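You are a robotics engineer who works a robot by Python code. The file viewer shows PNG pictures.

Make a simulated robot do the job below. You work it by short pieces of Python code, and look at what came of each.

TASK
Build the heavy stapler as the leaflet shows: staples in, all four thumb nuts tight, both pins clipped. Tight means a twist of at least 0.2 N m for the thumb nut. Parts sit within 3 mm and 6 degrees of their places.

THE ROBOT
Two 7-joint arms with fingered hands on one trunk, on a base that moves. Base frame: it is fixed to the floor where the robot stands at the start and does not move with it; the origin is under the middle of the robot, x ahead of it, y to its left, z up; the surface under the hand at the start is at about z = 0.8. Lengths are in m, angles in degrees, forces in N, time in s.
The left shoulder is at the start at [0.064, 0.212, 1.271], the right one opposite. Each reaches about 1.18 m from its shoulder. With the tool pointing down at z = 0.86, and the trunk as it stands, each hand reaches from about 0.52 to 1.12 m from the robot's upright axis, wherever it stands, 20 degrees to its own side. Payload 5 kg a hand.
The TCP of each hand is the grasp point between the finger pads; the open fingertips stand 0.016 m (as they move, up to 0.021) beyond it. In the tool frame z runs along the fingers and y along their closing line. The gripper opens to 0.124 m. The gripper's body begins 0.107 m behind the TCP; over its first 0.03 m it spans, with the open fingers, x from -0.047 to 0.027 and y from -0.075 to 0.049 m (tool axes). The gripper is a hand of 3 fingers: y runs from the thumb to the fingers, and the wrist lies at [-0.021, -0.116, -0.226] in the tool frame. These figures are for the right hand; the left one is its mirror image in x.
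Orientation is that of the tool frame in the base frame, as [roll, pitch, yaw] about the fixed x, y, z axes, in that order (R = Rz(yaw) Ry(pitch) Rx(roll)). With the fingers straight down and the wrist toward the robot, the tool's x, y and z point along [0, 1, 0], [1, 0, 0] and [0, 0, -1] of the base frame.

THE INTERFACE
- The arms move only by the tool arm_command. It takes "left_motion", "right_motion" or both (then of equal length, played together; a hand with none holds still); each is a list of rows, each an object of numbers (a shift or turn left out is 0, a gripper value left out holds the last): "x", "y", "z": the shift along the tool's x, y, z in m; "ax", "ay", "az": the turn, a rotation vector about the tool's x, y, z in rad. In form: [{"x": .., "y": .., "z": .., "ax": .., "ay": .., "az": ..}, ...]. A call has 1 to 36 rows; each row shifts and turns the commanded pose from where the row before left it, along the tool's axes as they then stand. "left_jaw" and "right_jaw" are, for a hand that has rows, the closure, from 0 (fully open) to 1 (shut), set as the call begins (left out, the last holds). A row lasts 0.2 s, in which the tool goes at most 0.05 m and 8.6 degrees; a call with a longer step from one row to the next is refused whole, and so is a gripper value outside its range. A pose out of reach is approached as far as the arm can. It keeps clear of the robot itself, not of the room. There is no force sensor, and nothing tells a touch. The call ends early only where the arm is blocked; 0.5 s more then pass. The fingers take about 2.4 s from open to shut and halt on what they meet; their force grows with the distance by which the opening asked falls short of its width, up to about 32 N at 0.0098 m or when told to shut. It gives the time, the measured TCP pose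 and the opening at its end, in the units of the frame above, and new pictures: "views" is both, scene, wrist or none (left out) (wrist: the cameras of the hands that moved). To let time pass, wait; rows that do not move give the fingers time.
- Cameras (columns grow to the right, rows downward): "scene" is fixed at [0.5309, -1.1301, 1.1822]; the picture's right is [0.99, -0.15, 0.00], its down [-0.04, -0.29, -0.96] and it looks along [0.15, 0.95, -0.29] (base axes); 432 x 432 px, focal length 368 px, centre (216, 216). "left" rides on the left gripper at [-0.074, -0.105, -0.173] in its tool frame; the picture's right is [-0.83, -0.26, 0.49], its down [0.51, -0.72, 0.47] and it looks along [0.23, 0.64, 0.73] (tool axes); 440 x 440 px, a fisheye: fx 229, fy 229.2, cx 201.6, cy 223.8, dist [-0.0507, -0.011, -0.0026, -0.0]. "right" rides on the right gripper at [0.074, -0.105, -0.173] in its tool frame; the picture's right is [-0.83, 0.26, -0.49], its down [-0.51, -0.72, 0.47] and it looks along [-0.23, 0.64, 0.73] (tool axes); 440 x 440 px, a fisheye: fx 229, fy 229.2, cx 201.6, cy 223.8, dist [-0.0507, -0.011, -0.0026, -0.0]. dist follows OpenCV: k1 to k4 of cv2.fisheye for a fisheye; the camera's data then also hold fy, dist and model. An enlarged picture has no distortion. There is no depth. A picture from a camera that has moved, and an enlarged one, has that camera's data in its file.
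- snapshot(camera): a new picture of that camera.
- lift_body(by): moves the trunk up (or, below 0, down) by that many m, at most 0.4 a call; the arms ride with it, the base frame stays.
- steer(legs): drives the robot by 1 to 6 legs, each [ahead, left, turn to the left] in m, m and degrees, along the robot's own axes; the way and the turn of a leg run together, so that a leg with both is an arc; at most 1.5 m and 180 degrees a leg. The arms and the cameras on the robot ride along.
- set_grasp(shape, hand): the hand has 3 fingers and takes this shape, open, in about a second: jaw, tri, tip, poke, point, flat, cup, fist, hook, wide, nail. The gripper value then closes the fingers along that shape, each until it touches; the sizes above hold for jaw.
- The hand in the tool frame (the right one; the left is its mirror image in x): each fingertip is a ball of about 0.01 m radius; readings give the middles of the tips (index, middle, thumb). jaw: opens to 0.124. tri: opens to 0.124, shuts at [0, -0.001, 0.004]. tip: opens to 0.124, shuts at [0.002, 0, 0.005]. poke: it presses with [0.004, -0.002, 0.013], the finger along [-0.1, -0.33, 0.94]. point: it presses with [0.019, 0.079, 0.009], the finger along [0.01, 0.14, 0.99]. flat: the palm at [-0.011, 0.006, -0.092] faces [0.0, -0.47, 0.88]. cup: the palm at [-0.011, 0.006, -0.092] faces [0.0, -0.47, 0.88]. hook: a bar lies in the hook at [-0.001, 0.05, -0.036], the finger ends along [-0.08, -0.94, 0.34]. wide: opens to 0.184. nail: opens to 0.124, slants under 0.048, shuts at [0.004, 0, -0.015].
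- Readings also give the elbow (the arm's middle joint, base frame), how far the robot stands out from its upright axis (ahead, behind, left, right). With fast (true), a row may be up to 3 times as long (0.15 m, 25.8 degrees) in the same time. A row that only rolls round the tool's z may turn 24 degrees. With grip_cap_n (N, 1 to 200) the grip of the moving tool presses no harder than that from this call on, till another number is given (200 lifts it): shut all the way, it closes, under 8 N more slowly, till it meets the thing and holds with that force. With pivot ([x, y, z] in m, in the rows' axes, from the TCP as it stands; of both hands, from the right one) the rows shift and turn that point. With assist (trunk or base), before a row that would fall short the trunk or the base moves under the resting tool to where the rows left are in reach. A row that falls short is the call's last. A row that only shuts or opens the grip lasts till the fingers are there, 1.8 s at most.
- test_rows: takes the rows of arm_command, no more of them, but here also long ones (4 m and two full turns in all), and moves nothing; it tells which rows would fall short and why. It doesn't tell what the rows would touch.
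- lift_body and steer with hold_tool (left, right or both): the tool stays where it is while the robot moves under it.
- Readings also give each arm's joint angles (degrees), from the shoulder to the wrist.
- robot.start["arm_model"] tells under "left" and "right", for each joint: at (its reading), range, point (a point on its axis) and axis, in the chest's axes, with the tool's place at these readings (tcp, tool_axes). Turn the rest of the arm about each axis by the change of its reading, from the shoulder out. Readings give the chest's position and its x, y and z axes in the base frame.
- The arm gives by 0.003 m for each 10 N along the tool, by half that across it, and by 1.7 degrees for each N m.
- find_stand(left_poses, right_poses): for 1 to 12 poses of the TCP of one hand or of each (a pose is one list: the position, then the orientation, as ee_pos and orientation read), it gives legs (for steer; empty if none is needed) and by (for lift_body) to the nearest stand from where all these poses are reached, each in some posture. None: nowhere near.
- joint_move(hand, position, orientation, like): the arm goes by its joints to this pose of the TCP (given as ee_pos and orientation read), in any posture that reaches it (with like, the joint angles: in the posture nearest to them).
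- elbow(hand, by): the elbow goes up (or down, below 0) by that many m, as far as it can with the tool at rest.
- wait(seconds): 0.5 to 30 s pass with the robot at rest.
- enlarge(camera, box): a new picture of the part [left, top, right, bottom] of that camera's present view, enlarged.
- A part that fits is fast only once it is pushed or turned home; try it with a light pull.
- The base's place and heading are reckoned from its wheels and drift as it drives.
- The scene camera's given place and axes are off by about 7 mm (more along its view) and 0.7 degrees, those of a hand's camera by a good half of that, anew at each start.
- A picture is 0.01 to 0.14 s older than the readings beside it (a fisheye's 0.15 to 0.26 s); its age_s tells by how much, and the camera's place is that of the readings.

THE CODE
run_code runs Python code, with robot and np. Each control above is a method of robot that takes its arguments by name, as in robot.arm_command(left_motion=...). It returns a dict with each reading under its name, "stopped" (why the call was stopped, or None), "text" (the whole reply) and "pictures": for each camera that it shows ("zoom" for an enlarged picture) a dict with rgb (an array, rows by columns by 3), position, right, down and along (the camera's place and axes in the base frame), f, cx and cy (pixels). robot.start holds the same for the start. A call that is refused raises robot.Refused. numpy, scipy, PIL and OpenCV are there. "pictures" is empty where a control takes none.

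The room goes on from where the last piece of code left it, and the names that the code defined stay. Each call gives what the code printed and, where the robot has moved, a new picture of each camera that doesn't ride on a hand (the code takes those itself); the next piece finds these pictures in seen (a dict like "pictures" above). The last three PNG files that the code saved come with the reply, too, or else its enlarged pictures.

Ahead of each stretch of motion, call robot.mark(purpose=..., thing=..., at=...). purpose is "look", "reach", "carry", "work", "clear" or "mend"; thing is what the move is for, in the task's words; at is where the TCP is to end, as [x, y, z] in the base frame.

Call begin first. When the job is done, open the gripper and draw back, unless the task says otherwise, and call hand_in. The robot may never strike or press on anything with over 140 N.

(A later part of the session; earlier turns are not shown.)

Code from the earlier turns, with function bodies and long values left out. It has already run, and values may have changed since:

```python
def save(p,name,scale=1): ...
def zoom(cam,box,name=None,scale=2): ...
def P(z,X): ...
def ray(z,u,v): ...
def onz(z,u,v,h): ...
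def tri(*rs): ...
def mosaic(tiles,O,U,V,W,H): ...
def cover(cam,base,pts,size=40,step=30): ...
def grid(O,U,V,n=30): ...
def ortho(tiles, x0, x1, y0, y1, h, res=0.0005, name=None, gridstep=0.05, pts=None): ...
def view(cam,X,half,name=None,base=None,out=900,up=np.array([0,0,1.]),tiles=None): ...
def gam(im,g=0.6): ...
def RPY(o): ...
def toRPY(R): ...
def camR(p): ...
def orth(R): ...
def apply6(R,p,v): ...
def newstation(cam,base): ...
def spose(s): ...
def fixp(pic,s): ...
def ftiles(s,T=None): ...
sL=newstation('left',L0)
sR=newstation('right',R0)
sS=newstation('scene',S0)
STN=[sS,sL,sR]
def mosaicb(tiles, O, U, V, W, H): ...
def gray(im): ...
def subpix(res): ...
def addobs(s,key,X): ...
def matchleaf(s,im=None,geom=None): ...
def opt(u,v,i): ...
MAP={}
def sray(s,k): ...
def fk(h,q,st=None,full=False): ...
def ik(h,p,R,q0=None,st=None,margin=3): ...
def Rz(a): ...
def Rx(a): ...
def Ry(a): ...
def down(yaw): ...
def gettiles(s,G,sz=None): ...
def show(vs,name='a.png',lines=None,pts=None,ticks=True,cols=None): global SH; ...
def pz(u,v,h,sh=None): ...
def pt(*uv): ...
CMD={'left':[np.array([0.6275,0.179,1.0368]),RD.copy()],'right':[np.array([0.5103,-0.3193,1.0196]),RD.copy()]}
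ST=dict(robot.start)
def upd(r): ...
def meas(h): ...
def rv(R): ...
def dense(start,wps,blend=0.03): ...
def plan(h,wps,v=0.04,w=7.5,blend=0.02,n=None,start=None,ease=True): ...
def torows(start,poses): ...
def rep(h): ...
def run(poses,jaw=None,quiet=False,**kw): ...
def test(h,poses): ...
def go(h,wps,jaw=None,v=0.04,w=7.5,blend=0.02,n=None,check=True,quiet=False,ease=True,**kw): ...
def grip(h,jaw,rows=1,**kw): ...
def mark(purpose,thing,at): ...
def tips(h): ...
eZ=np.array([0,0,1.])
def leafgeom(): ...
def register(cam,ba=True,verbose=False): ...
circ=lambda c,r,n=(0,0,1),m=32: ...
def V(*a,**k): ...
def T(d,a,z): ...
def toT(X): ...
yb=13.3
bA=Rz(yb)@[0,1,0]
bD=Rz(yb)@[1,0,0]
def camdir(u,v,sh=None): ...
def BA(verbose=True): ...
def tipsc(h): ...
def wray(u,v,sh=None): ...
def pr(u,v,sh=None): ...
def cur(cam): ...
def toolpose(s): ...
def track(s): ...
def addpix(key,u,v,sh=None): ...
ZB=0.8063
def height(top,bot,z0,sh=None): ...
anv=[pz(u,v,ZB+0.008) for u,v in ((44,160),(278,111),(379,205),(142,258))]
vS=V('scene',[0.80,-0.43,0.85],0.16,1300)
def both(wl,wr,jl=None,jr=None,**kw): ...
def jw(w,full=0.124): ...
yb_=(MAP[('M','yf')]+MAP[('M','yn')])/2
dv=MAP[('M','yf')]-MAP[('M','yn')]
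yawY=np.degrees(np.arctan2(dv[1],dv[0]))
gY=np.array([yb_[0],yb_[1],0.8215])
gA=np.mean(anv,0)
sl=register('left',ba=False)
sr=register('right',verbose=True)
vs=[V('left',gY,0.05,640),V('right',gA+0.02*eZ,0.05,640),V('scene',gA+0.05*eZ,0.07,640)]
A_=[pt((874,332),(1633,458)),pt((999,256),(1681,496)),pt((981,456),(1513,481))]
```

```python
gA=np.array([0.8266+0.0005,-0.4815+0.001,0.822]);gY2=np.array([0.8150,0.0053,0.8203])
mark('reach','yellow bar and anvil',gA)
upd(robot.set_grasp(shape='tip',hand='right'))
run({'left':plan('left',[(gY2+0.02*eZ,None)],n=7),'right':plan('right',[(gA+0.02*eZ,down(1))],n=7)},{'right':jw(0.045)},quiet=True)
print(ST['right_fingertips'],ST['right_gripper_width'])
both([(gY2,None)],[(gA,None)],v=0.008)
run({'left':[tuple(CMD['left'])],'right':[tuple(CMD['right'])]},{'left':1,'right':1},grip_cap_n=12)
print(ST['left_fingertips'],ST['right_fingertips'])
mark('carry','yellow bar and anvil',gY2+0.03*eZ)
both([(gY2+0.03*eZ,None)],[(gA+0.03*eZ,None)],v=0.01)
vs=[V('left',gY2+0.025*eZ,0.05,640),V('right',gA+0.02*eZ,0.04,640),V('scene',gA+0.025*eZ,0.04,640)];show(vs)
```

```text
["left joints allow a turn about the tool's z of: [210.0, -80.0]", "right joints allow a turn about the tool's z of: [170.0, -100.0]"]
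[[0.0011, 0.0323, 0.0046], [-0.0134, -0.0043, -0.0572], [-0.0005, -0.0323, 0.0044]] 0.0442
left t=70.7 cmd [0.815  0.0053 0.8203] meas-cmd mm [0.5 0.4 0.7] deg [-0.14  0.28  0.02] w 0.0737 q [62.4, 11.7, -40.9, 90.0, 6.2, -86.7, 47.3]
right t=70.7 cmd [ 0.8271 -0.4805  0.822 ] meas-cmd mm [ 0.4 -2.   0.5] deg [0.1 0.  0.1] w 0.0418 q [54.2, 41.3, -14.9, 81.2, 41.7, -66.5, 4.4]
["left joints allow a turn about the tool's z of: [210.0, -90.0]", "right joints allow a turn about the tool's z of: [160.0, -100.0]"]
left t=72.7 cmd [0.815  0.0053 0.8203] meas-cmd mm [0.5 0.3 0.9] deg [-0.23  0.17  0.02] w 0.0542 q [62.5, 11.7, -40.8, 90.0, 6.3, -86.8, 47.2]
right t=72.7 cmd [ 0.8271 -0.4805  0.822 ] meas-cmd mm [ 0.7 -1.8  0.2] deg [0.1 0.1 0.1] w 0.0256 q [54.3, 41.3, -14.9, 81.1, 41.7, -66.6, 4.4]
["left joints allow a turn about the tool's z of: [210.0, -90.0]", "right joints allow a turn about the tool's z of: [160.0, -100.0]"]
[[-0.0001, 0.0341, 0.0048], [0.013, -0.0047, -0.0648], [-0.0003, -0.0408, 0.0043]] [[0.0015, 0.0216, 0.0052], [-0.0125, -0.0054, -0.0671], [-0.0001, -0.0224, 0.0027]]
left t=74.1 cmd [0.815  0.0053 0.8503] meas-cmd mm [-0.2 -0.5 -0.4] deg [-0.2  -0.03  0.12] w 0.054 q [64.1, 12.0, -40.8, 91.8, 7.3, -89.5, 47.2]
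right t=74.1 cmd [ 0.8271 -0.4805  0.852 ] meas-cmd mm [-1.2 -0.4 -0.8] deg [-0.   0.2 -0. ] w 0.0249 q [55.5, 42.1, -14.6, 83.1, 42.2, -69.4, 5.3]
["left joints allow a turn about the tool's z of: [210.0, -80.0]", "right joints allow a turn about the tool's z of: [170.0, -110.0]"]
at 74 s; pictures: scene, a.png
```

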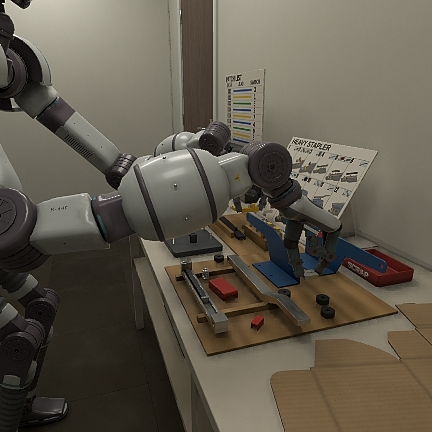

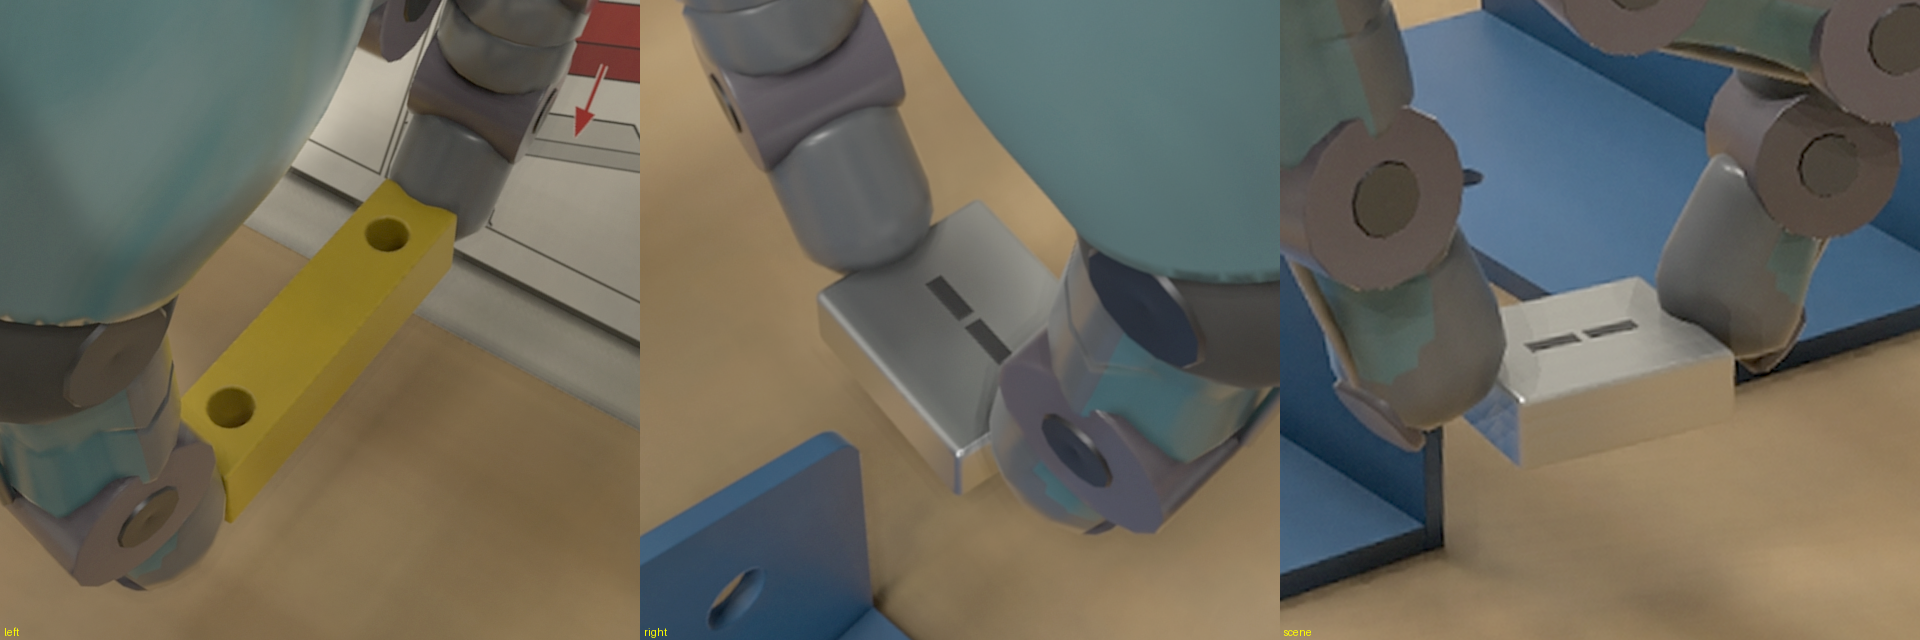

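```python
def setB():
    global OB,RB,yb,bD,bA
    g=lambda k:MAP[('B',k)]
    dd=g('s_ff')+g('s_fr')-g('s_nf')-g('s_nr');aa=g('spr')-g('post')
    yb=(np.degrees(np.arctan2(dd[1],dd[0]))+np.degrees(np.arctan2(aa[1],aa[0]))-90)/2
    RB=Rz(yb);bD,bA=RB[:,0],RB[:,1]
    OB=(g('s_ff')+g('s_nf'))/2;OB[2]=np.mean([g(k)[2] for k in('s_ff','s_fr','s_nf','s_nr')])-0.0168
setB()
def B(d,a,z): return OB+RB@np.array([d,a,z])
def toB(X): return (np.asarray(X)-OB)@RB
def mB(X): return (toB(X)*1000).round(1)
print(yb,OB,{k[1]:mB(v) for k,v in MAP.items() if k[0]=='B'})
hp=B(0.002,0.0945,0.0285)
mark('carry','yellow bar',hp)
both([(CMD['left'][0]+[-0.02,0,0.025],None),(hp+0.02*eZ,down(yb)),(hp,None,0.015)],[(CMD['right'][0]+[-0.01,-0.01,0.09],None),([0.56,-0.33,1.0],down(yb))])
sl=register('left',ba=False);sr=register('right',verbose=False);track(sl);track(sr);setB()
Xc=B(0,0.0945,0.015)
vs=[V('left',Xc,0.045,640),V('scene',Xc,0.045,640),V('right',Xc,0.045,640)];show(vs)
```

```text
12.750842397274155 [ 0.5915 -0.1393  0.8175] {'s_nf': array([-54. ,   0. ,  16.6]), 's_nr': array([-54. , -58.1,  16.7]), 's_ff': array([54., -0., 17.]), 's_fr': array([ 54.1, -58. ,  16.9]), 'spr': array([-0. , 65. , 11.9]), 'pegf': array([19.9, 94.4, 11.1]), 'pegn': array([-19.9,  95. ,  10.8]), 'post': array([  0. , -64.9,  25.2])}
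left t=77.8 cmd [ 0.5726 -0.0467  0.846 ] meas-cmd mm [ 0.6 -0.  -0.5] deg [ 0.12 -0.08  0.15] w 0.0539 q [49.2, 12.9, -50.9, 121.6, -6.3, -110.5, 60.5]
right t=77.8 cmd [ 0.56 -0.33  1.  ] meas-cmd mm [-1.6 -1.1 -0.3] deg [0.1  0.02 0.05] w 0.0 q [32.7, 54.8, 1.9, 134.6, 53.9, -88.1, 23.9]
["left joints allow a turn about the tool's z of: [270.0, -50.0]", "right joints allow a turn about the tool's z of: [60.0, -220.0]"]
left leaflet points 113 tiles 19
right leaflet points 115 tiles 12
left true-cmd mm [1.3 0.3 1.4] deg [ 0.11 -0.03  0.07]
right true-cmd mm [-1.7 -2.1 -0.3] deg [ 0.06 -0.02  0.08]
at 104 s; pictures: scene, a.png
```

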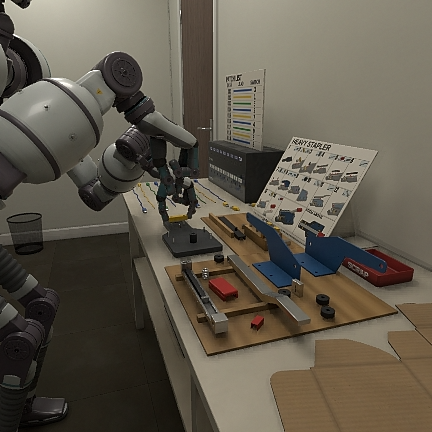

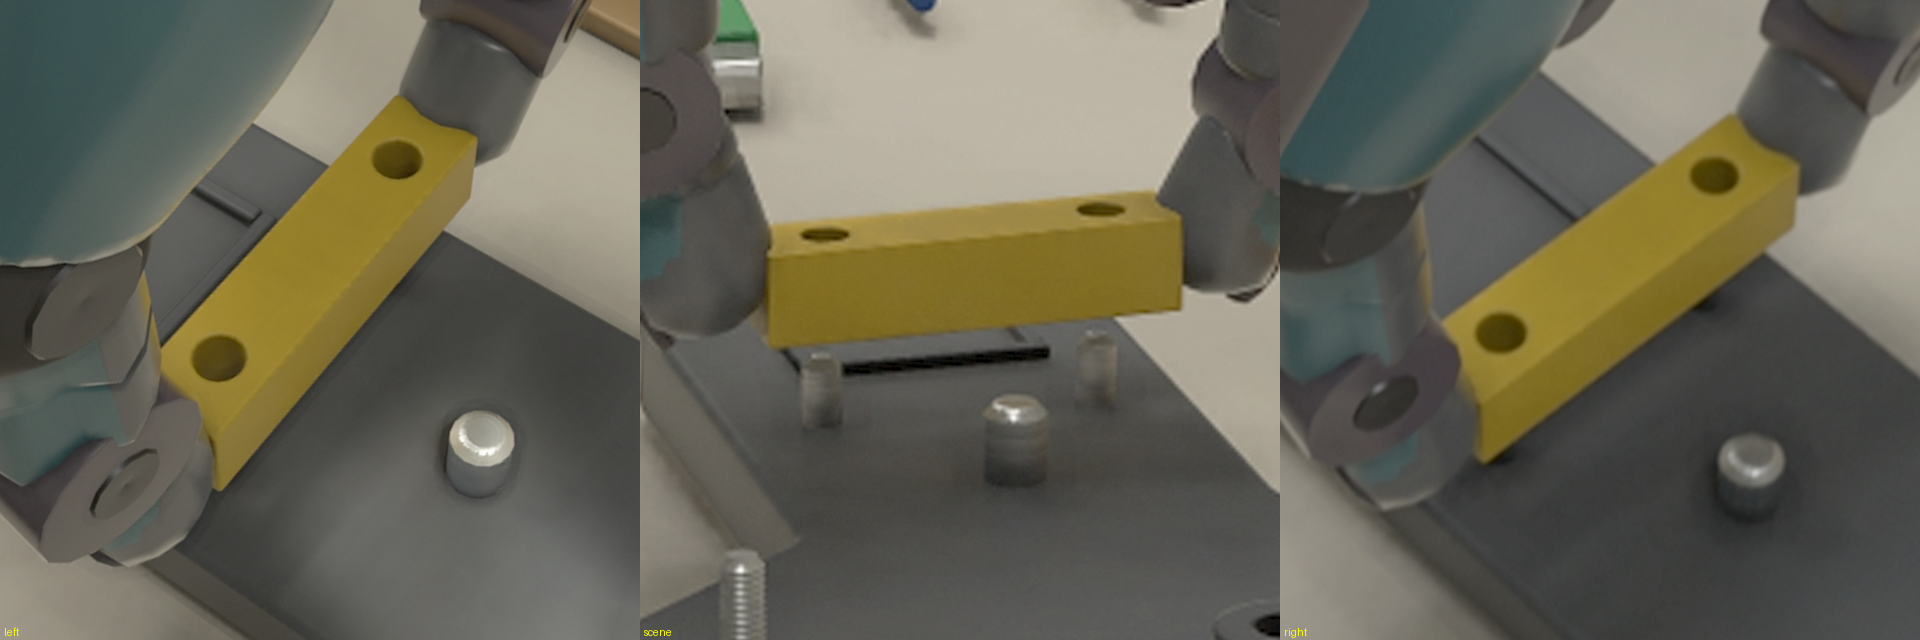

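```python
hf=pt((397,160),(1101,209),(1714,175));hn=pt((218,358),(825,234),(1501,332));sp=pt((482,432),(1015,404),(1752,456))
print(mB(hf[0]),hf[1],mB(hn[0]),hn[1],mB(sp[0]),sp[1])
print(mB(pt((215,440),(771,258),(1480,405))[0]),mB(pt((219,489),(771,347),(1487,463))[0]),mB(pt((475,138),(1181,216),(1798,163))[0]),mB(pt((471,197),(1181,309),(1795,227))[0]))
```

```text
[20.9 95.2 29.3] [0.001, 0.0002, 0.0012] [-19.2  95.2  28.9] [0.0011, 0.0001, 0.0012] [ 0.5 66.2 11.4] [0.0011, 0.0003, 0.0013]
[-28.8  88.4  28.1] [-28.8  88.2  15.2] [30.8 88.6 29.5] [30.8 88.2 16. ]
at 104 s; pictures: none, as the robot has not moved
```

```python
p0=CMD['left'][0]+RB@[-0.0005,0.0006,0]
mark('carry','yellow bar',p0-0.016*eZ)
go('left',[(p0-0.003*eZ,None),(p0-0.0165*eZ,None)],v=0.004,blend=0)
Xc=B(0,0.0945,0.008)
vs=[V('left',Xc,0.045,640),V('scene',Xc,0.045,640),V('scene',[0.825,-0.485,0.82],0.05,640)];show(vs)
```

```text
left t=106.6 cmd [ 0.572  -0.0462  0.8295] meas-cmd mm [-0.4 -1.   2.6] deg [ 0.14 -0.17  0.15] w 0.0543 q [48.0, 13.3, -51.3, 121.0, -7.0, -108.8, 60.9]
["left joints allow a turn about the tool's z of: [270.0, -10.0]"]
at 114 s; pictures: scene, a.png
```

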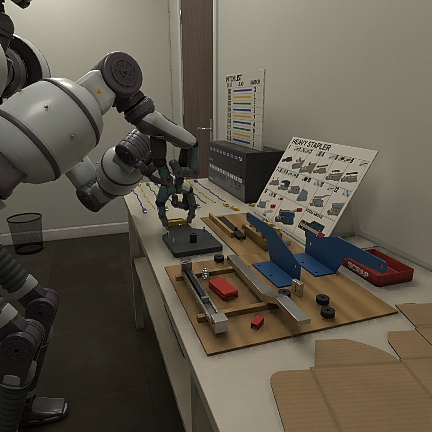

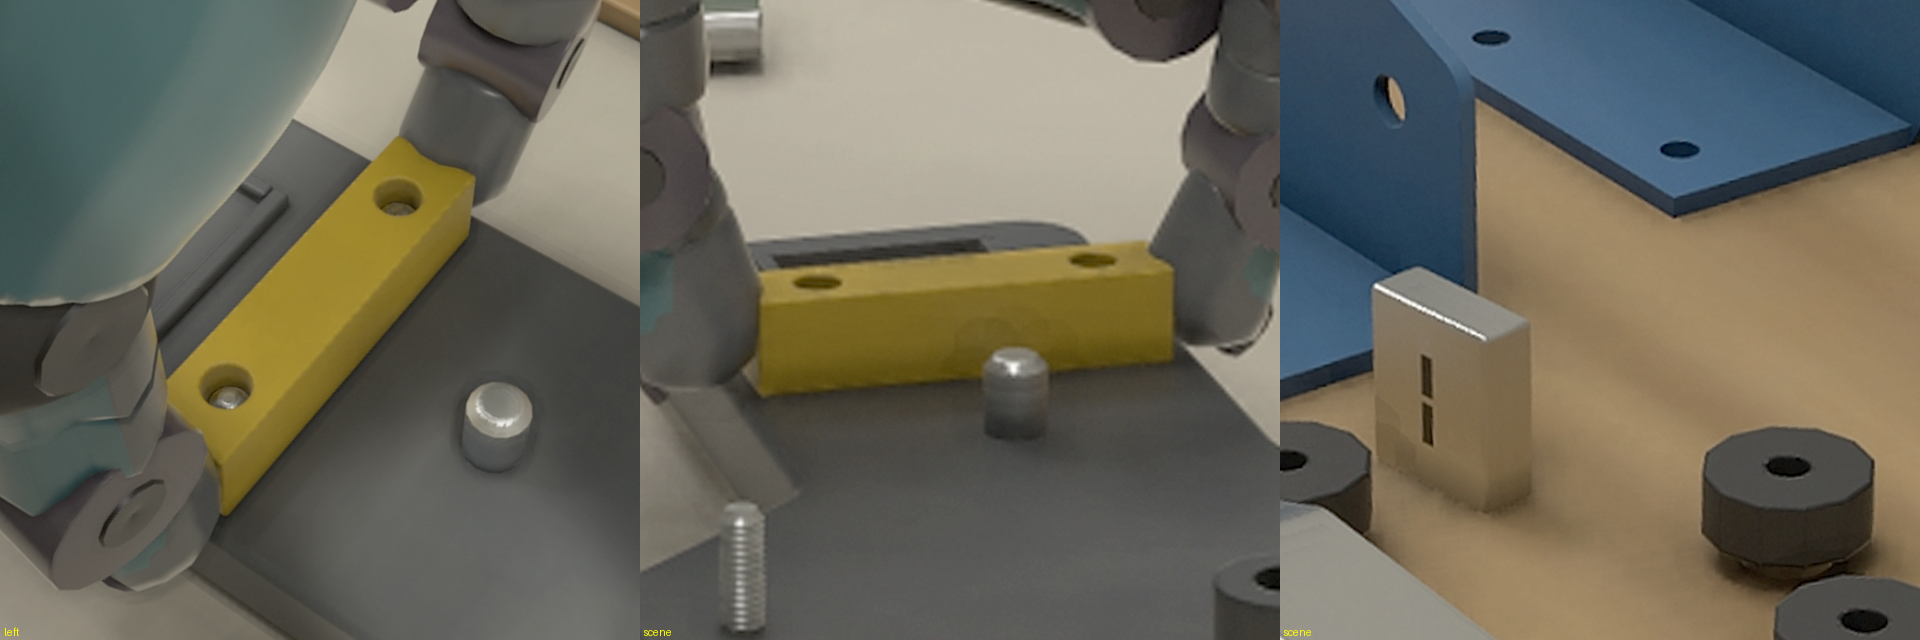

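```python
for a,b in (((226,385),(817,282)),((397,196),(1093,260)),((498,404),(1015,355)),((221,513),(762,395)),((470,235),(1172,359))): X,e=pt(a,b);print(mB(X),e)
ZR=0.8076
h1,Bq=height((1485,342),(1485,510),ZR);print(h1,Bq)
top=[pz(u,v,ZR+0.0295) for u,v in ((1372,285),(1419,266),(1531,321),(1485,342))];print(np.array(top),[np.linalg.norm(top[i]-top[i-1]) for i in range(4)])
```

```text
[-20.2  95.2  15.2] [0.0003, 0.0003]
[19.8 95.4 15.1] [0.0002, 0.0002]
[ 0.3 65.7 12.1] [0.0001, 0.0001]
[-29.7  89.4   1.2] [0.0002, 0.0002]
[29.4 88.   2. ] [0.0002, 0.0002]
0.02841627332905483 [ 0.7934 -0.5135  0.8076]
[[ 0.7846 -0.4912  0.8371]
 [ 0.7935 -0.4881  0.8371]
 [ 0.8018 -0.512   0.8371]
 [ 0.7928 -0.5156  0.8371]] [np.float64(0.02571132838108972), np.float64(0.009464445420288235), np.float64(0.02530981689485388), np.float64(0.009602430808354023)]
at 114 s; pictures: none, as the robot has not moved
```

```python
def setB():
    global OB,RB,yb,bD,bA
    g=lambda k:MAP[('B',k)]
    dd=g('s_ff')+g('s_fr')-g('s_nf')-g('s_nr');aa=g('spr')-g('post')
    yb=(np.degrees(np.arctan2(dd[1],dd[0]))+np.degrees(np.arctan2(aa[1],aa[0]))-90)/2
    RB=Rz(yb);bD,bA=RB[:,0],RB[:,1]
    OB=(g('s_ff')+g('s_nf'))/2;OB[2]=np.mean([g(k)[2] for k in('s_ff','s_fr','s_nf','s_nr')])-0.0158
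setB()
ca=np.mean(top,0);ca[2]=ZR+0.0175;ya=np.degrees(np.arctan2(*(top[0]+top[1]-top[2]-top[3])[[1,0]]));print(ca,ya)
Ra=down(ya)@Ry(-40);print(Ra[:,2])
if Ra[0,2]<0: Ra=down(ya)@Ry(40)
ga=ca-Ra@[0,0,0.0045];print(Ra[:,2],ik('right',ga,Ra))
mark('work','yellow bar',CMD['left'][0]-0.002*eZ)
go('left',[(CMD['left'][0]-0.002*eZ,None)],v=0.003,quiet=True)
grip('left',jw(0.074),quiet=True)
mark('mend','anvil',ga)
both([(CMD['left'][0]+0.035*eZ,None,0.02),(T(0.56,0.13,0.92),down(yb))],[(ga-Ra[:,2]*0.06+[0,0,0.06],Ra),(ga-Ra[:,2]*0.012+[0,0,0.03],None,0.025)],jr=jw(0.044))
print(ST['right_fingertips'],ST['right_elbow'])
sr=register('right',ba=False)
vs=[V('right',ca,0.045,640),V('scene',ca+0.02*eZ,0.06,640),V('scene',B(0,0.0945,0.008),0.045,640)];show(vs)
```

```text
[ 0.7932 -0.5017  0.8251] 108.86650627413317
[ 0.6083  0.2079 -0.766 ]
[ 0.6083  0.2079 -0.766 ] (array([  64.1982,   55.5318,  -37.3493,   63.1822,  115.4707,  -72.9958, -137.1081]), np.float64(0.023233311102638047), np.float64(0.00291715727631195))
["left joints allow a turn about the tool's z of: [270.0, -50.0]"]
["left joints allow a turn about the tool's z of: [270.0, -50.0]"]
left t=122.1 cmd [0.5265 0.2308 0.92  ] meas-cmd mm [-0.4  0.4  1. ] deg [ 0.12 -0.08  0.13] w 0.0727 q [35.6, 41.5, -20.3, 142.5, 19.1, -105.0, 52.9]
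right t=122.1 cmd [ 0.7831 -0.5052  0.8677] meas-cmd mm [-1.8  1.5 -1.7] deg [0.11 0.14 0.16] w 0.0445 q [56.3, 46.9, -10.3, 67.5, 96.4, -86.5, -129.9]
["left joints allow a turn about the tool's z of: [260.0, -10.0]", "right joints allow a turn about the tool's z of: [360.0, -70.0]"]
[[0.0014, 0.0318, 0.0054], [-0.0121, -0.0036, -0.0565], [0.0001, -0.0322, 0.0038]] [0.2678, -0.5557, 1.01]
right leaflet points 0 tiles 9
at 122 s; pictures: scene, a.png
```

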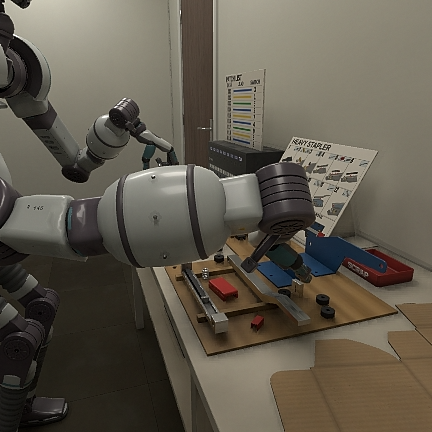

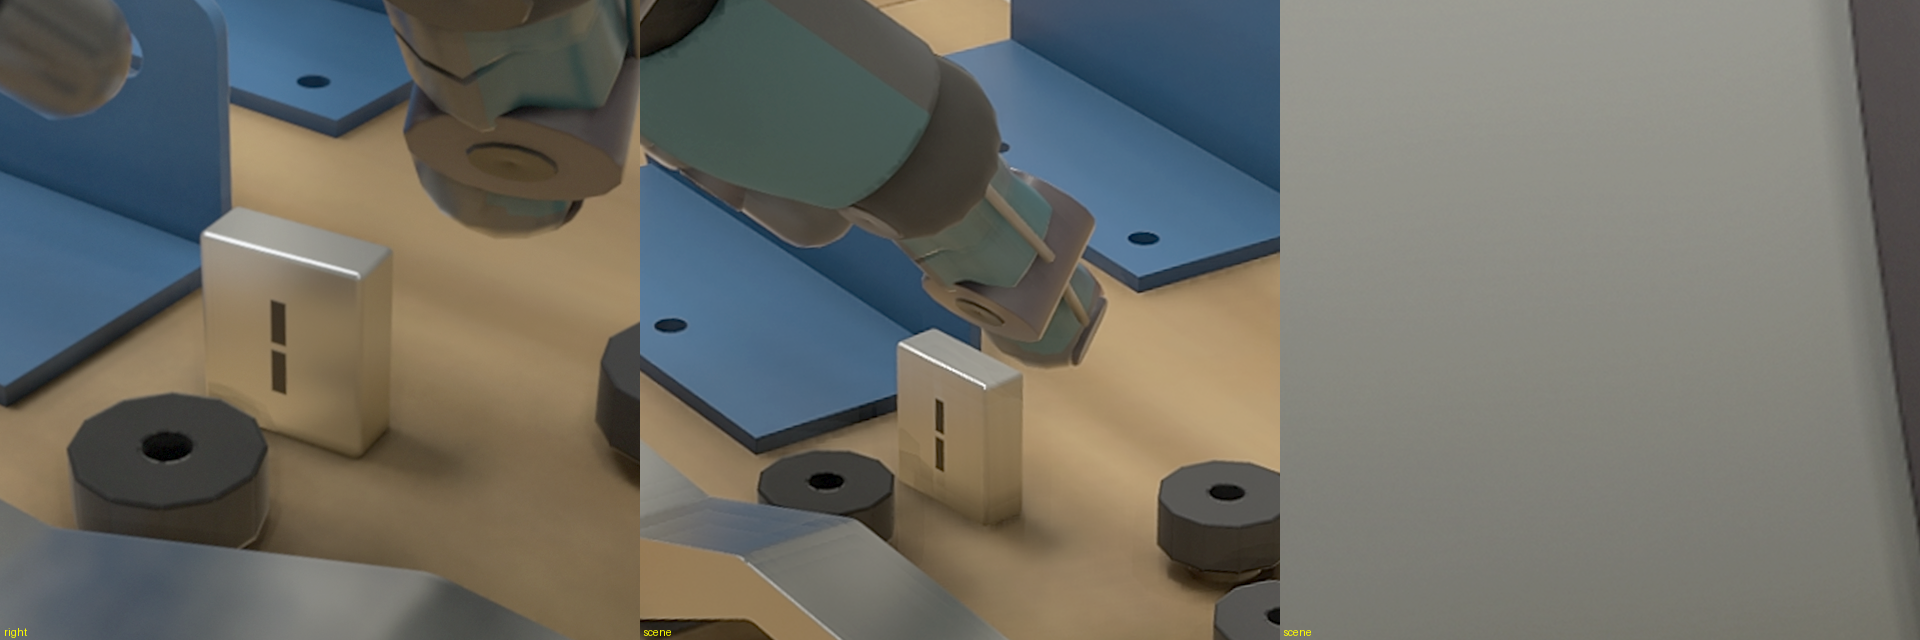

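```python
cs=[pt((203,234),(898,343)),pt((236,207),(934,328)),pt((393,249),(1023,373)),pt((359,275),(986,388))]
for X,e in cs: print(X,e)
def offs(h):
    """estimate of true minus commanded position from the two readings (or the registration)"""
    s=cur(h);p,R=toolpose(s)
    if any(s is x for x in STN): return p-CMD[h][0]
    return (p+meas(h)[0])/2-CMD[h][0]
of=offs('right');print(of)
c2_=np.mean([X for X,e in cs],0);print(c2_)
ca2=np.r_[(c2_[:2]+ca[:2])/2,ZR+0.0165];ga=ca2-Ra@[0.0005,0,0.0045]-0.7*of
go('right',[(ga+[-0.003,-0.001,0.015],None),(ga,None)],v=0.01)
grip('right',1,grip_cap_n=14)
print(ST['right_fingertips'])
go('right',[(ga+0.04*eZ,None)],v=0.015)
vs=[V('right',ca+0.04*eZ,0.035,640),V('scene',ca+0.04*eZ,0.04,640)];show(vs)
```

```text
[ 0.7887 -0.4811  0.8318] [0.0002, 0.0002]
[ 0.7975 -0.4778  0.8319] [0.0002, 0.0002]
[ 0.8054 -0.5034  0.8326] [0.0002, 0.0002]
[ 0.797  -0.5055  0.8322] [0.0003, 0.0003]
[-0.0021  0.0016 -0.0013]
[ 0.7971 -0.492   0.8321]
right t=123.8 cmd [ 0.7942 -0.4988  0.8288] meas-cmd mm [-1.   0.2 -2. ] deg [0.11 0.14 0.16] w 0.0445 q [57.1, 44.4, -11.4, 62.8, 94.8, -85.3, -133.6]
["right joints allow a turn about the tool's z of: [100.0, -60.0]"]
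right t=125.8 cmd [ 0.7942 -0.4988  0.8288] meas-cmd mm [-0.  -0.8 -2.8] deg [0.11 0.14 0.06] w 0.0247 q [57.1, 44.3, -11.4, 62.8, 94.7, -85.2, -133.7]
["right joints allow a turn about the tool's z of: [100.0, -60.0]"]
[[0.0017, 0.0216, 0.0048], [-0.0127, -0.0046, -0.0636], [-0.0002, -0.0196, 0.0033]]
right t=127.3 cmd [ 0.7942 -0.4988  0.8688] meas-cmd mm [-1.5  0.3 -1.1] deg [0.11 0.14 0.06] w 0.0247 q [57.9, 45.7, -10.7, 66.2, 95.2, -86.8, -129.8]
["right joints allow a turn about the tool's z of: [360.0, -70.0]"]
at 127 s; pictures: scene, a.png
```

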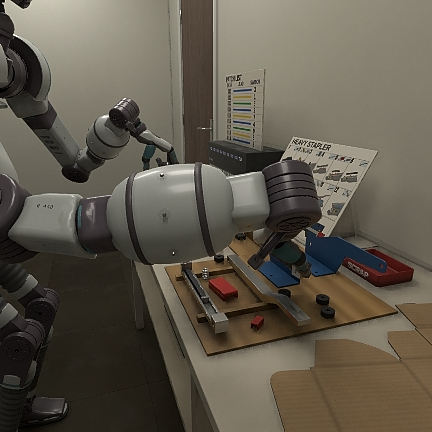

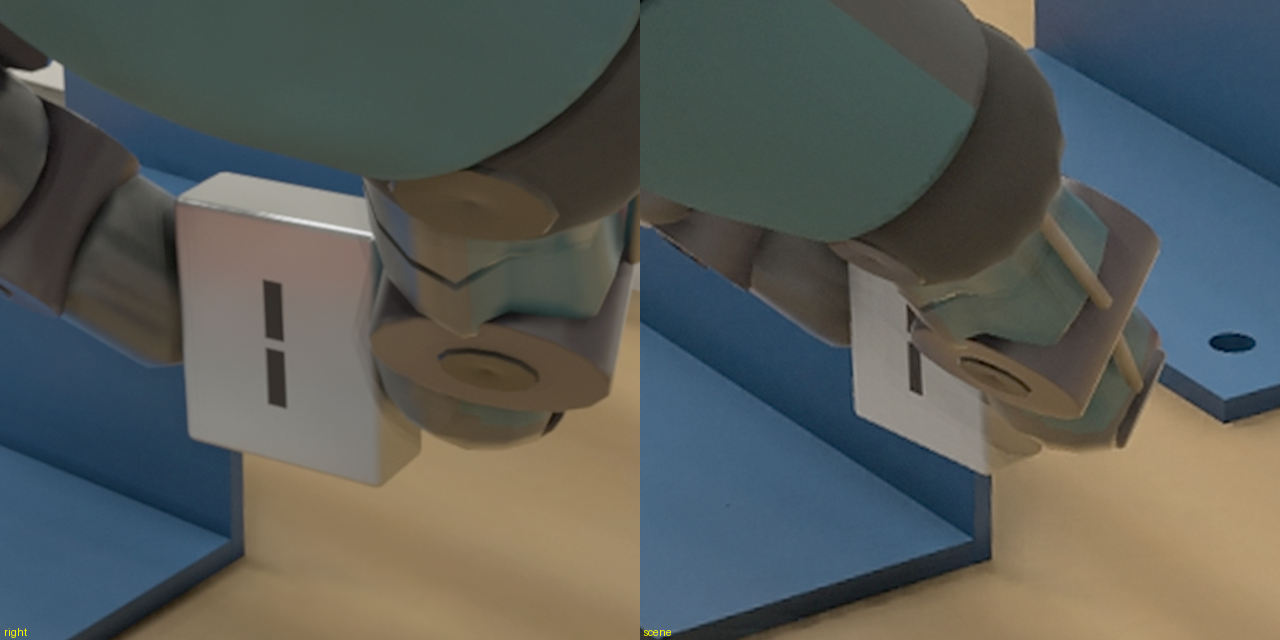

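```python
sg=1 if np.allclose(Ra,down(ya)@Ry(40)) else -1
Rl_=down(yb+90)@Ry(-sg*28);print(Rl_[:,2])
cl=T(0.553,-0.02,0.802+0.012);gl=cl-Rl_@[0,0,0.0045]
mark('mend','anvil',gl)
go('right',[([0.74,-0.47,0.96],down(ya)@Ry(sg*25)),([0.60,-0.15,0.94],down(yb+90)@Ry(-sg*10)),(gl+0.045*eZ,Rl_),(gl+0.006*eZ,None,0.015),(gl,None,0.005)],v=0.045,blend=0.03)
print(ST['right_elbow'])
vs=[V('right',cl,0.04,640),V('left',cl,0.05,640)];show(vs)
```

```text
[-0.4579 -0.1038 -0.8829]
right t=131.7 cmd [0.5493 0.0825 0.818 ] meas-cmd mm [ 1.1 -0.  -0.3] deg [0.34 0.08 0.14] w 0.0216 q [66.3, 16.2, -51.7, 87.1, 87.6, -95.6, -36.8]
["right joints allow a turn about the tool's z of: [140.0, -130.0]"]
[0.3931, -0.3182, 0.938]
at 132 s; pictures: scene, a.png
```

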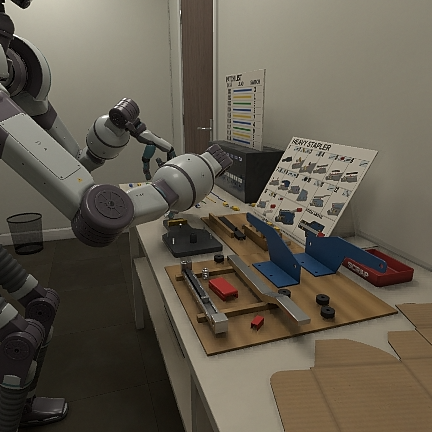

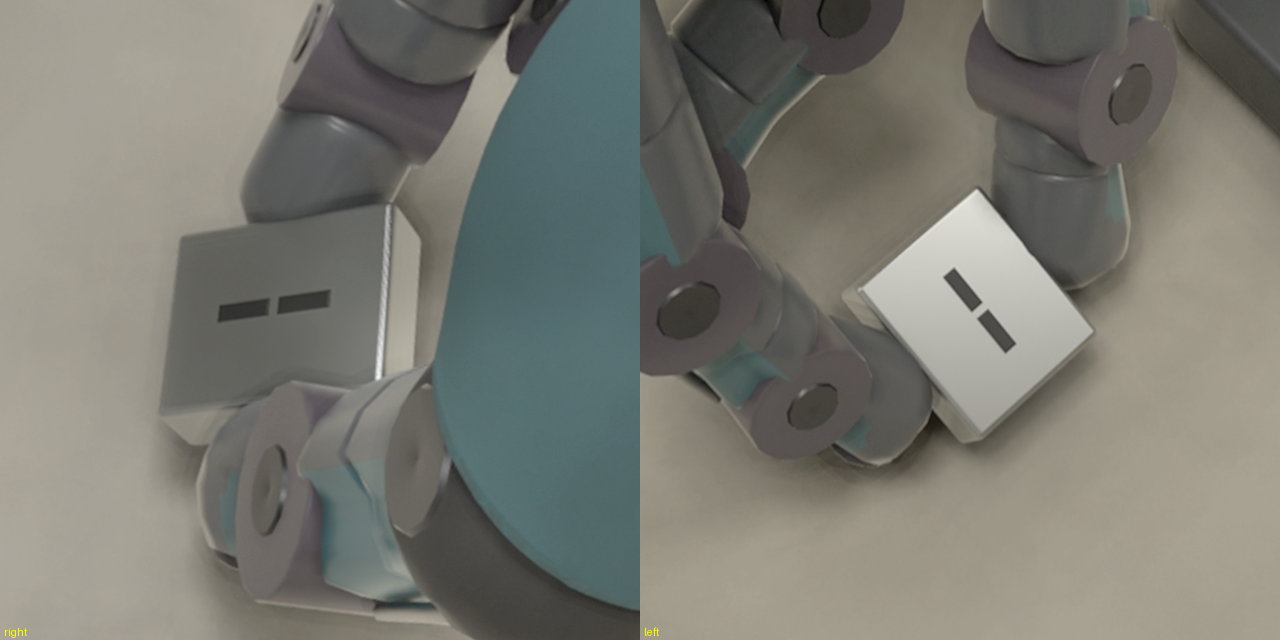

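```python
grip('right',jw(0.046))
X1=[0.612,-0.415,0.82];X2=[0.855,-0.07,0.82]
vs=[V('scene',X1,0.025,480,s=sS,T=sS['tiles']),V('right',X1,0.025,480,s=sR,T=sR['tiles']),V('left',X2,0.025,480,s=sL,T=sL['tiles']),V('right',X2,0.025,480,s=sR,T=sR['tiles']),V('left',cl,0.04,480),V('right',cl,0.04,480)];show(vs)
```

```text
right t=133.6 cmd [0.5493 0.0825 0.818 ] meas-cmd mm [ 1.1 -0.  -0.3] deg [0.34 0.08 0.14] w 0.0454 q [66.3, 16.2, -51.7, 87.1, 87.5, -95.5, -36.8]
["right joints allow a turn about the tool's z of: [140.0, -130.0]"]
at 134 s; pictures: scene, a.png
```

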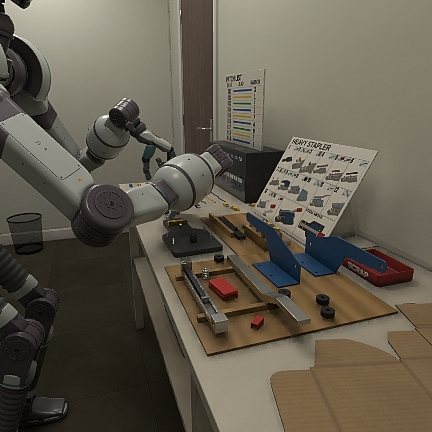

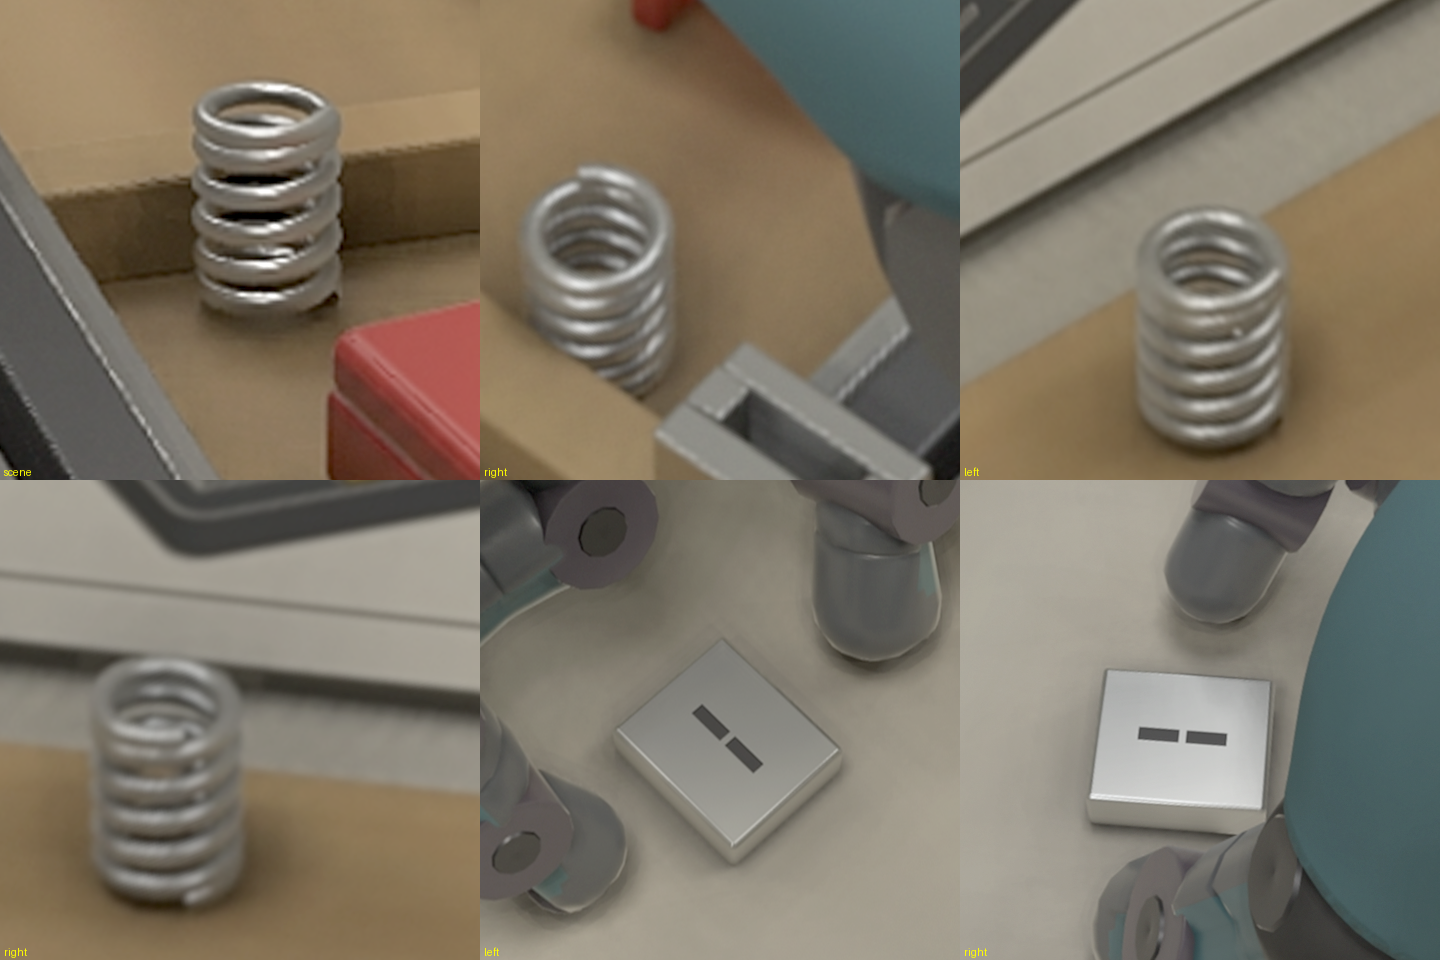

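```python
sp1=pt((266,112),(600,228));sp2=pt((1210,256),(166,698));print(sp1,sp2)
cs=[pt((732,845),(1106,669)),pt((614,734),(1272,681)),pt((722,638),(1262,808)),pt((841,751),(1089,796))]
for X,e in cs: print(X,e)
c_=np.array([X for X,e in cs]);an=c_.mean(0);dv=c_[1]+c_[2]-c_[0]-c_[3];yan=np.degrees(np.arctan2(dv[1],dv[0]));print(an,yan,np.linalg.norm(dv)/2,np.linalg.norm(c_[0]+c_[1]-c_[2]-c_[3])/2)
mark('clear','anvil',[0.56,-0.36,1.0])
go('right',[(gl+0.05*eZ+[0.01,0,0],None,0.025),([0.57,-0.12,0.95],down(70)),([0.56,-0.36,1.0],down(yb))],v=0.045,blend=0.03)
Rn=down(yan);hn_=np.r_[an[:2],0.802+0.02]-Rn@[-0.004,0,0]
mark('reach','anvil',hn_)
upd(robot.set_grasp(shape='nail',hand='left'))
go('left',[(hn_+0.04*eZ,Rn),(hn_,None,0.02)],jaw=jw(0.041),n=9)
print(ST['left_fingertips'])
sl=register('left',ba=False);sr=register('right');track(sl);track(sr);setB()
vs=[V('left',an+0.01*eZ,0.05,640),V('scene',an+0.02*eZ,0.075,640),V('right',an,0.075,640)];show(vs)
```

```text
(array([ 0.6161, -0.4025,  0.8286]), [0.0, 0.0]) (array([ 0.8448, -0.0658,  0.8291]), [0.0, 0.0])
[0.5277 0.0889 0.8088] [0.0008, 0.0008]
[0.5551 0.0978 0.8076] [0.0005, 0.0005]
[0.5623 0.0735 0.8089] [0.0006, 0.0006]
[0.5347 0.065  0.8085] [0.0005, 0.0005]
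[0.5449 0.0813 0.8085] 17.512396582284044 0.028840816148584168 0.025142874970931883
right t=137.7 cmd [ 0.56 -0.36  1.  ] meas-cmd mm [-0.7  0.3 -1.2] deg [ 0.12 -0.08  0.03] w 0.0453 q [26.9, 72.1, 0.2, 132.8, 60.6, -71.4, 29.7]
["right joints allow a turn about the tool's z of: [60.0, -210.0]"]
left t=141.5 cmd [0.5437 0.0851 0.822 ] meas-cmd mm [-0.9  0.6 -0. ] deg [-0.19  0.26 -0.11] w 0.0411 q [39.3, 26.1, -41.7, 131.1, -2.8, -106.1, 61.0]
["left joints allow a turn about the tool's z of: [280.0, -60.0]"]
[[-0.0044, 0.0294, -0.0149], [0.0133, -0.0039, -0.0564], [-0.0023, -0.0311, -0.0162]]
left leaflet points 89 tiles 15
right leaflet points 115 tiles 12
left true-cmd mm [-1.1  0.4 -0.2] deg [-0.19  0.23 -0.12]
right true-cmd mm [-0.8 -1.3 -0.7] deg [ 0.06  0.03 -0.01]
at 142 s; pictures: scene, a.png
```

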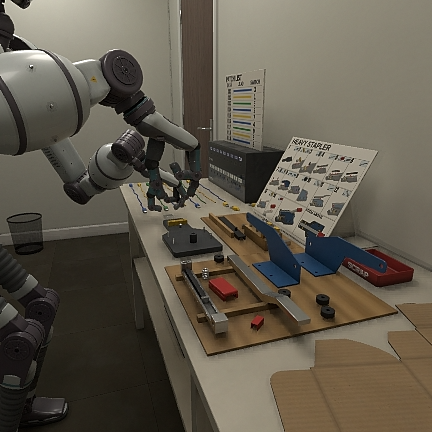

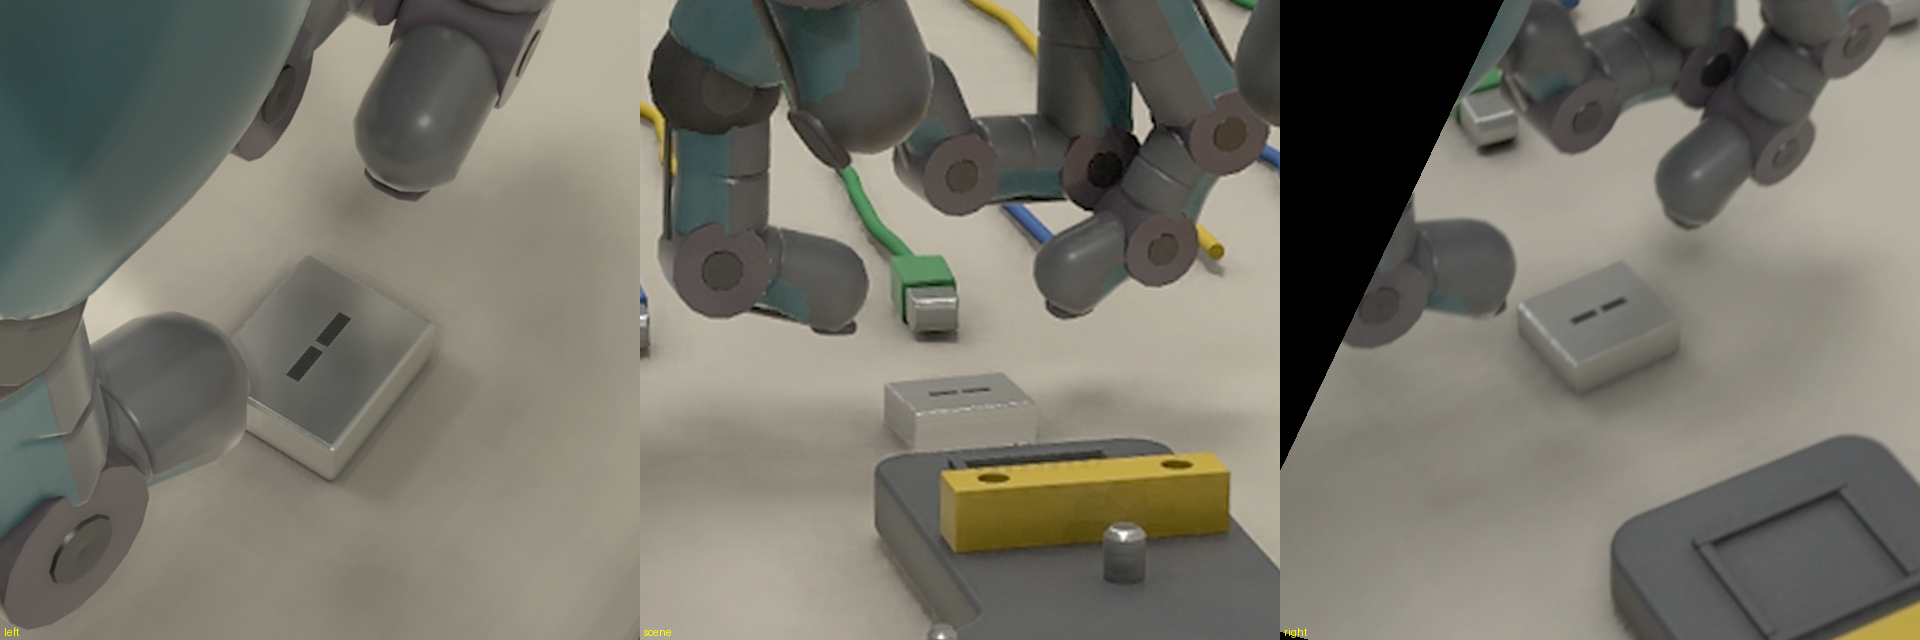

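```python
for nm,uv in dict(nf=((309,256),(1001,373),(1622,262)),fr=((436,327),(1035,402),(1679,321)),nr=((331,447),(915,411),(1582,363)),nr0=((332,481),(1583,394)),fr0=((434,356),(1678,349)),inail=((396,197),(1060,317),(1688,226)),tnail=((848,333),(1500,314)),spr=((1124,529),)).items():
    if len(uv)>1: X,e=pt(*uv);print(nm,X,e)
print(tipsc('left'))
vs=[V('right',B(0,0.125,0),0.03,700,up=bD),V('scene',B(0,0.125,0),0.03,700)];show(vs)
```

```text
nf [0.5549 0.0972 0.8108] [0.0002, 0.0001, 0.0001]
fr [0.5621 0.073  0.811 ] [0.0003, 0.0003, 0.0005]
nr [0.5351 0.0655 0.8112] [0.0004, 0.0008, 0.0012]
nr0 [0.5357 0.0657 0.8006] [0.0009, 0.0009]
fr0 [0.5615 0.0719 0.8038] [0.0003, 0.0003]
inail [0.5678 0.0889 0.826 ] [0.0015, 0.0011, 0.0006]
tnail [0.5184 0.0674 0.8293] [0.0004, 0.0004]
[[0.5731 0.0898 0.8369]
 [0.536  0.0966 0.8784]
 [0.5148 0.0736 0.8382]]
at 142 s; pictures: a.png
```

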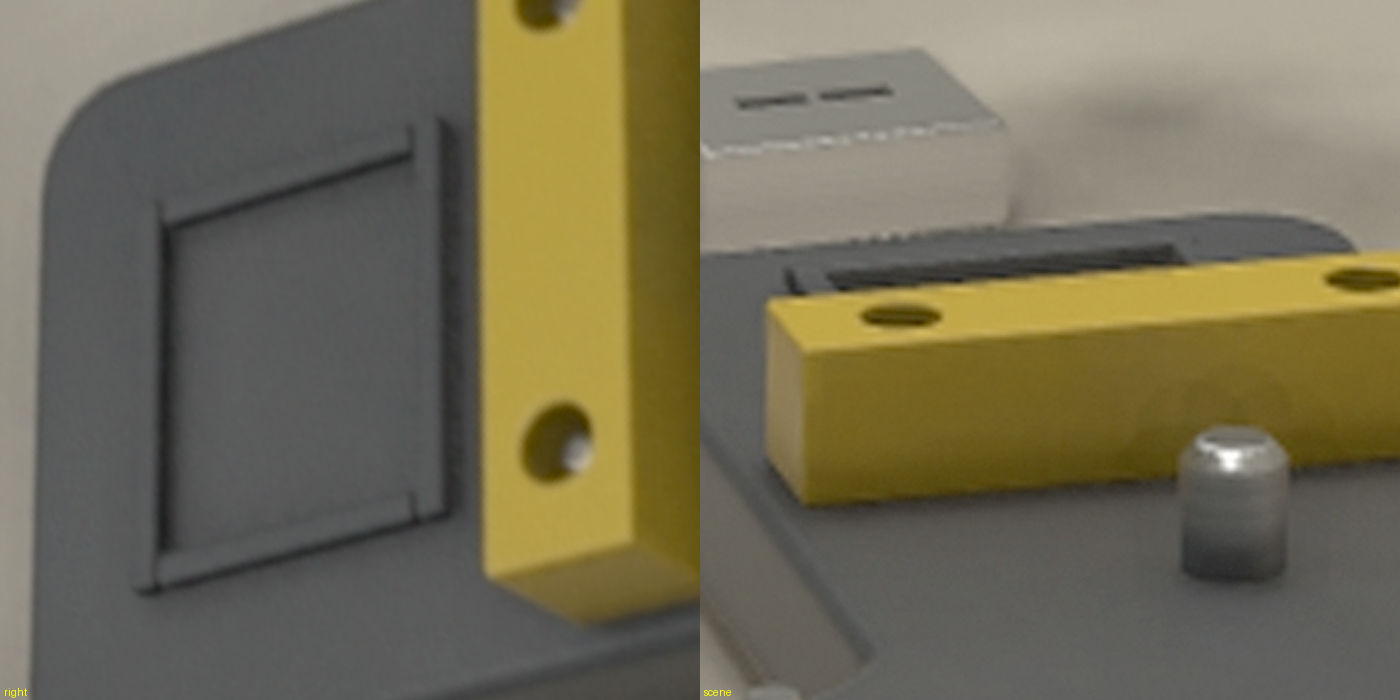

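```python
for uv in ((162,222),(412,145),(410,494),(158,556),(437,118),(443,512),(136,588)): print(mB(pz(*uv,OB[2]+0.002)))
print(mB(pt((556,443),(901,316))[0]))
an=np.array([0.5450,0.0814]);Rn=down(16.3)
gn=np.r_[an,0.7957]-Rn@[-0.0035,-0.0005,0]+[0.001,-0.0004,0]
go('left',[(gn+0.012*eZ,Rn,0.012),(gn,None,0.005)],blend=0)
grip('left',1,grip_cap_n=6)
print(ST['left_fingertips'])
mark('carry','anvil',gn+0.03*eZ)
go('left',[(gn+0.03*eZ,None)],v=0.008)
print(ST['left_fingertips'])
X=np.r_[an,0.84];vs=[V('left',X,0.04,640),V('scene',X,0.04,640)];show(vs)
```

```text
[ 16.3 144.    2. ]
[ 16.5 117.    2. ]
[-15.7 117.4   2. ]
[-15.3 143.9   2. ]
[ 18.3 114.4   2. ]
[-18.1 114.1   2. ]
[-17.8 146.2   2. ]
[-20.5  94.9  14.1]
left t=143.0 cmd [0.5455 0.0845 0.7957] meas-cmd mm [0.6 0.6 0.9] deg [-0.08  0.29  0.1 ] w 0.0413 q [38.2, 27.1, -42.8, 128.9, -3.1, -102.1, 61.7]
["left joints allow a turn about the tool's z of: [280.0, -70.0]"]
left t=144.5 cmd [0.5455 0.0845 0.7957] meas-cmd mm [0.5 0.4 1.1] deg [-0.18  0.26  0.1 ] w 0.0245 q [38.2, 27.1, -42.7, 128.9, -3.0, -102.1, 61.7]
["left joints allow a turn about the tool's z of: [280.0, -70.0]"]
[[-0.0051, 0.0207, -0.0151], [0.013, -0.0055, -0.063], [-0.0031, -0.0237, -0.017]]
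left t=146.1 cmd [0.5455 0.0845 0.8257] meas-cmd mm [0.1 0.3 1.7] deg [-0.18  0.26  0.1 ] w 0.0227 q [39.9, 26.2, -41.6, 131.2, -1.9, -106.0, 60.3]
["left joints allow a turn about the tool's z of: [280.0, -60.0]"]
[[-0.0053, 0.0208, -0.0141], [0.0131, -0.0033, -0.0721], [-0.0021, -0.0241, -0.015]]
at 146 s; pictures: scene, a.png
```

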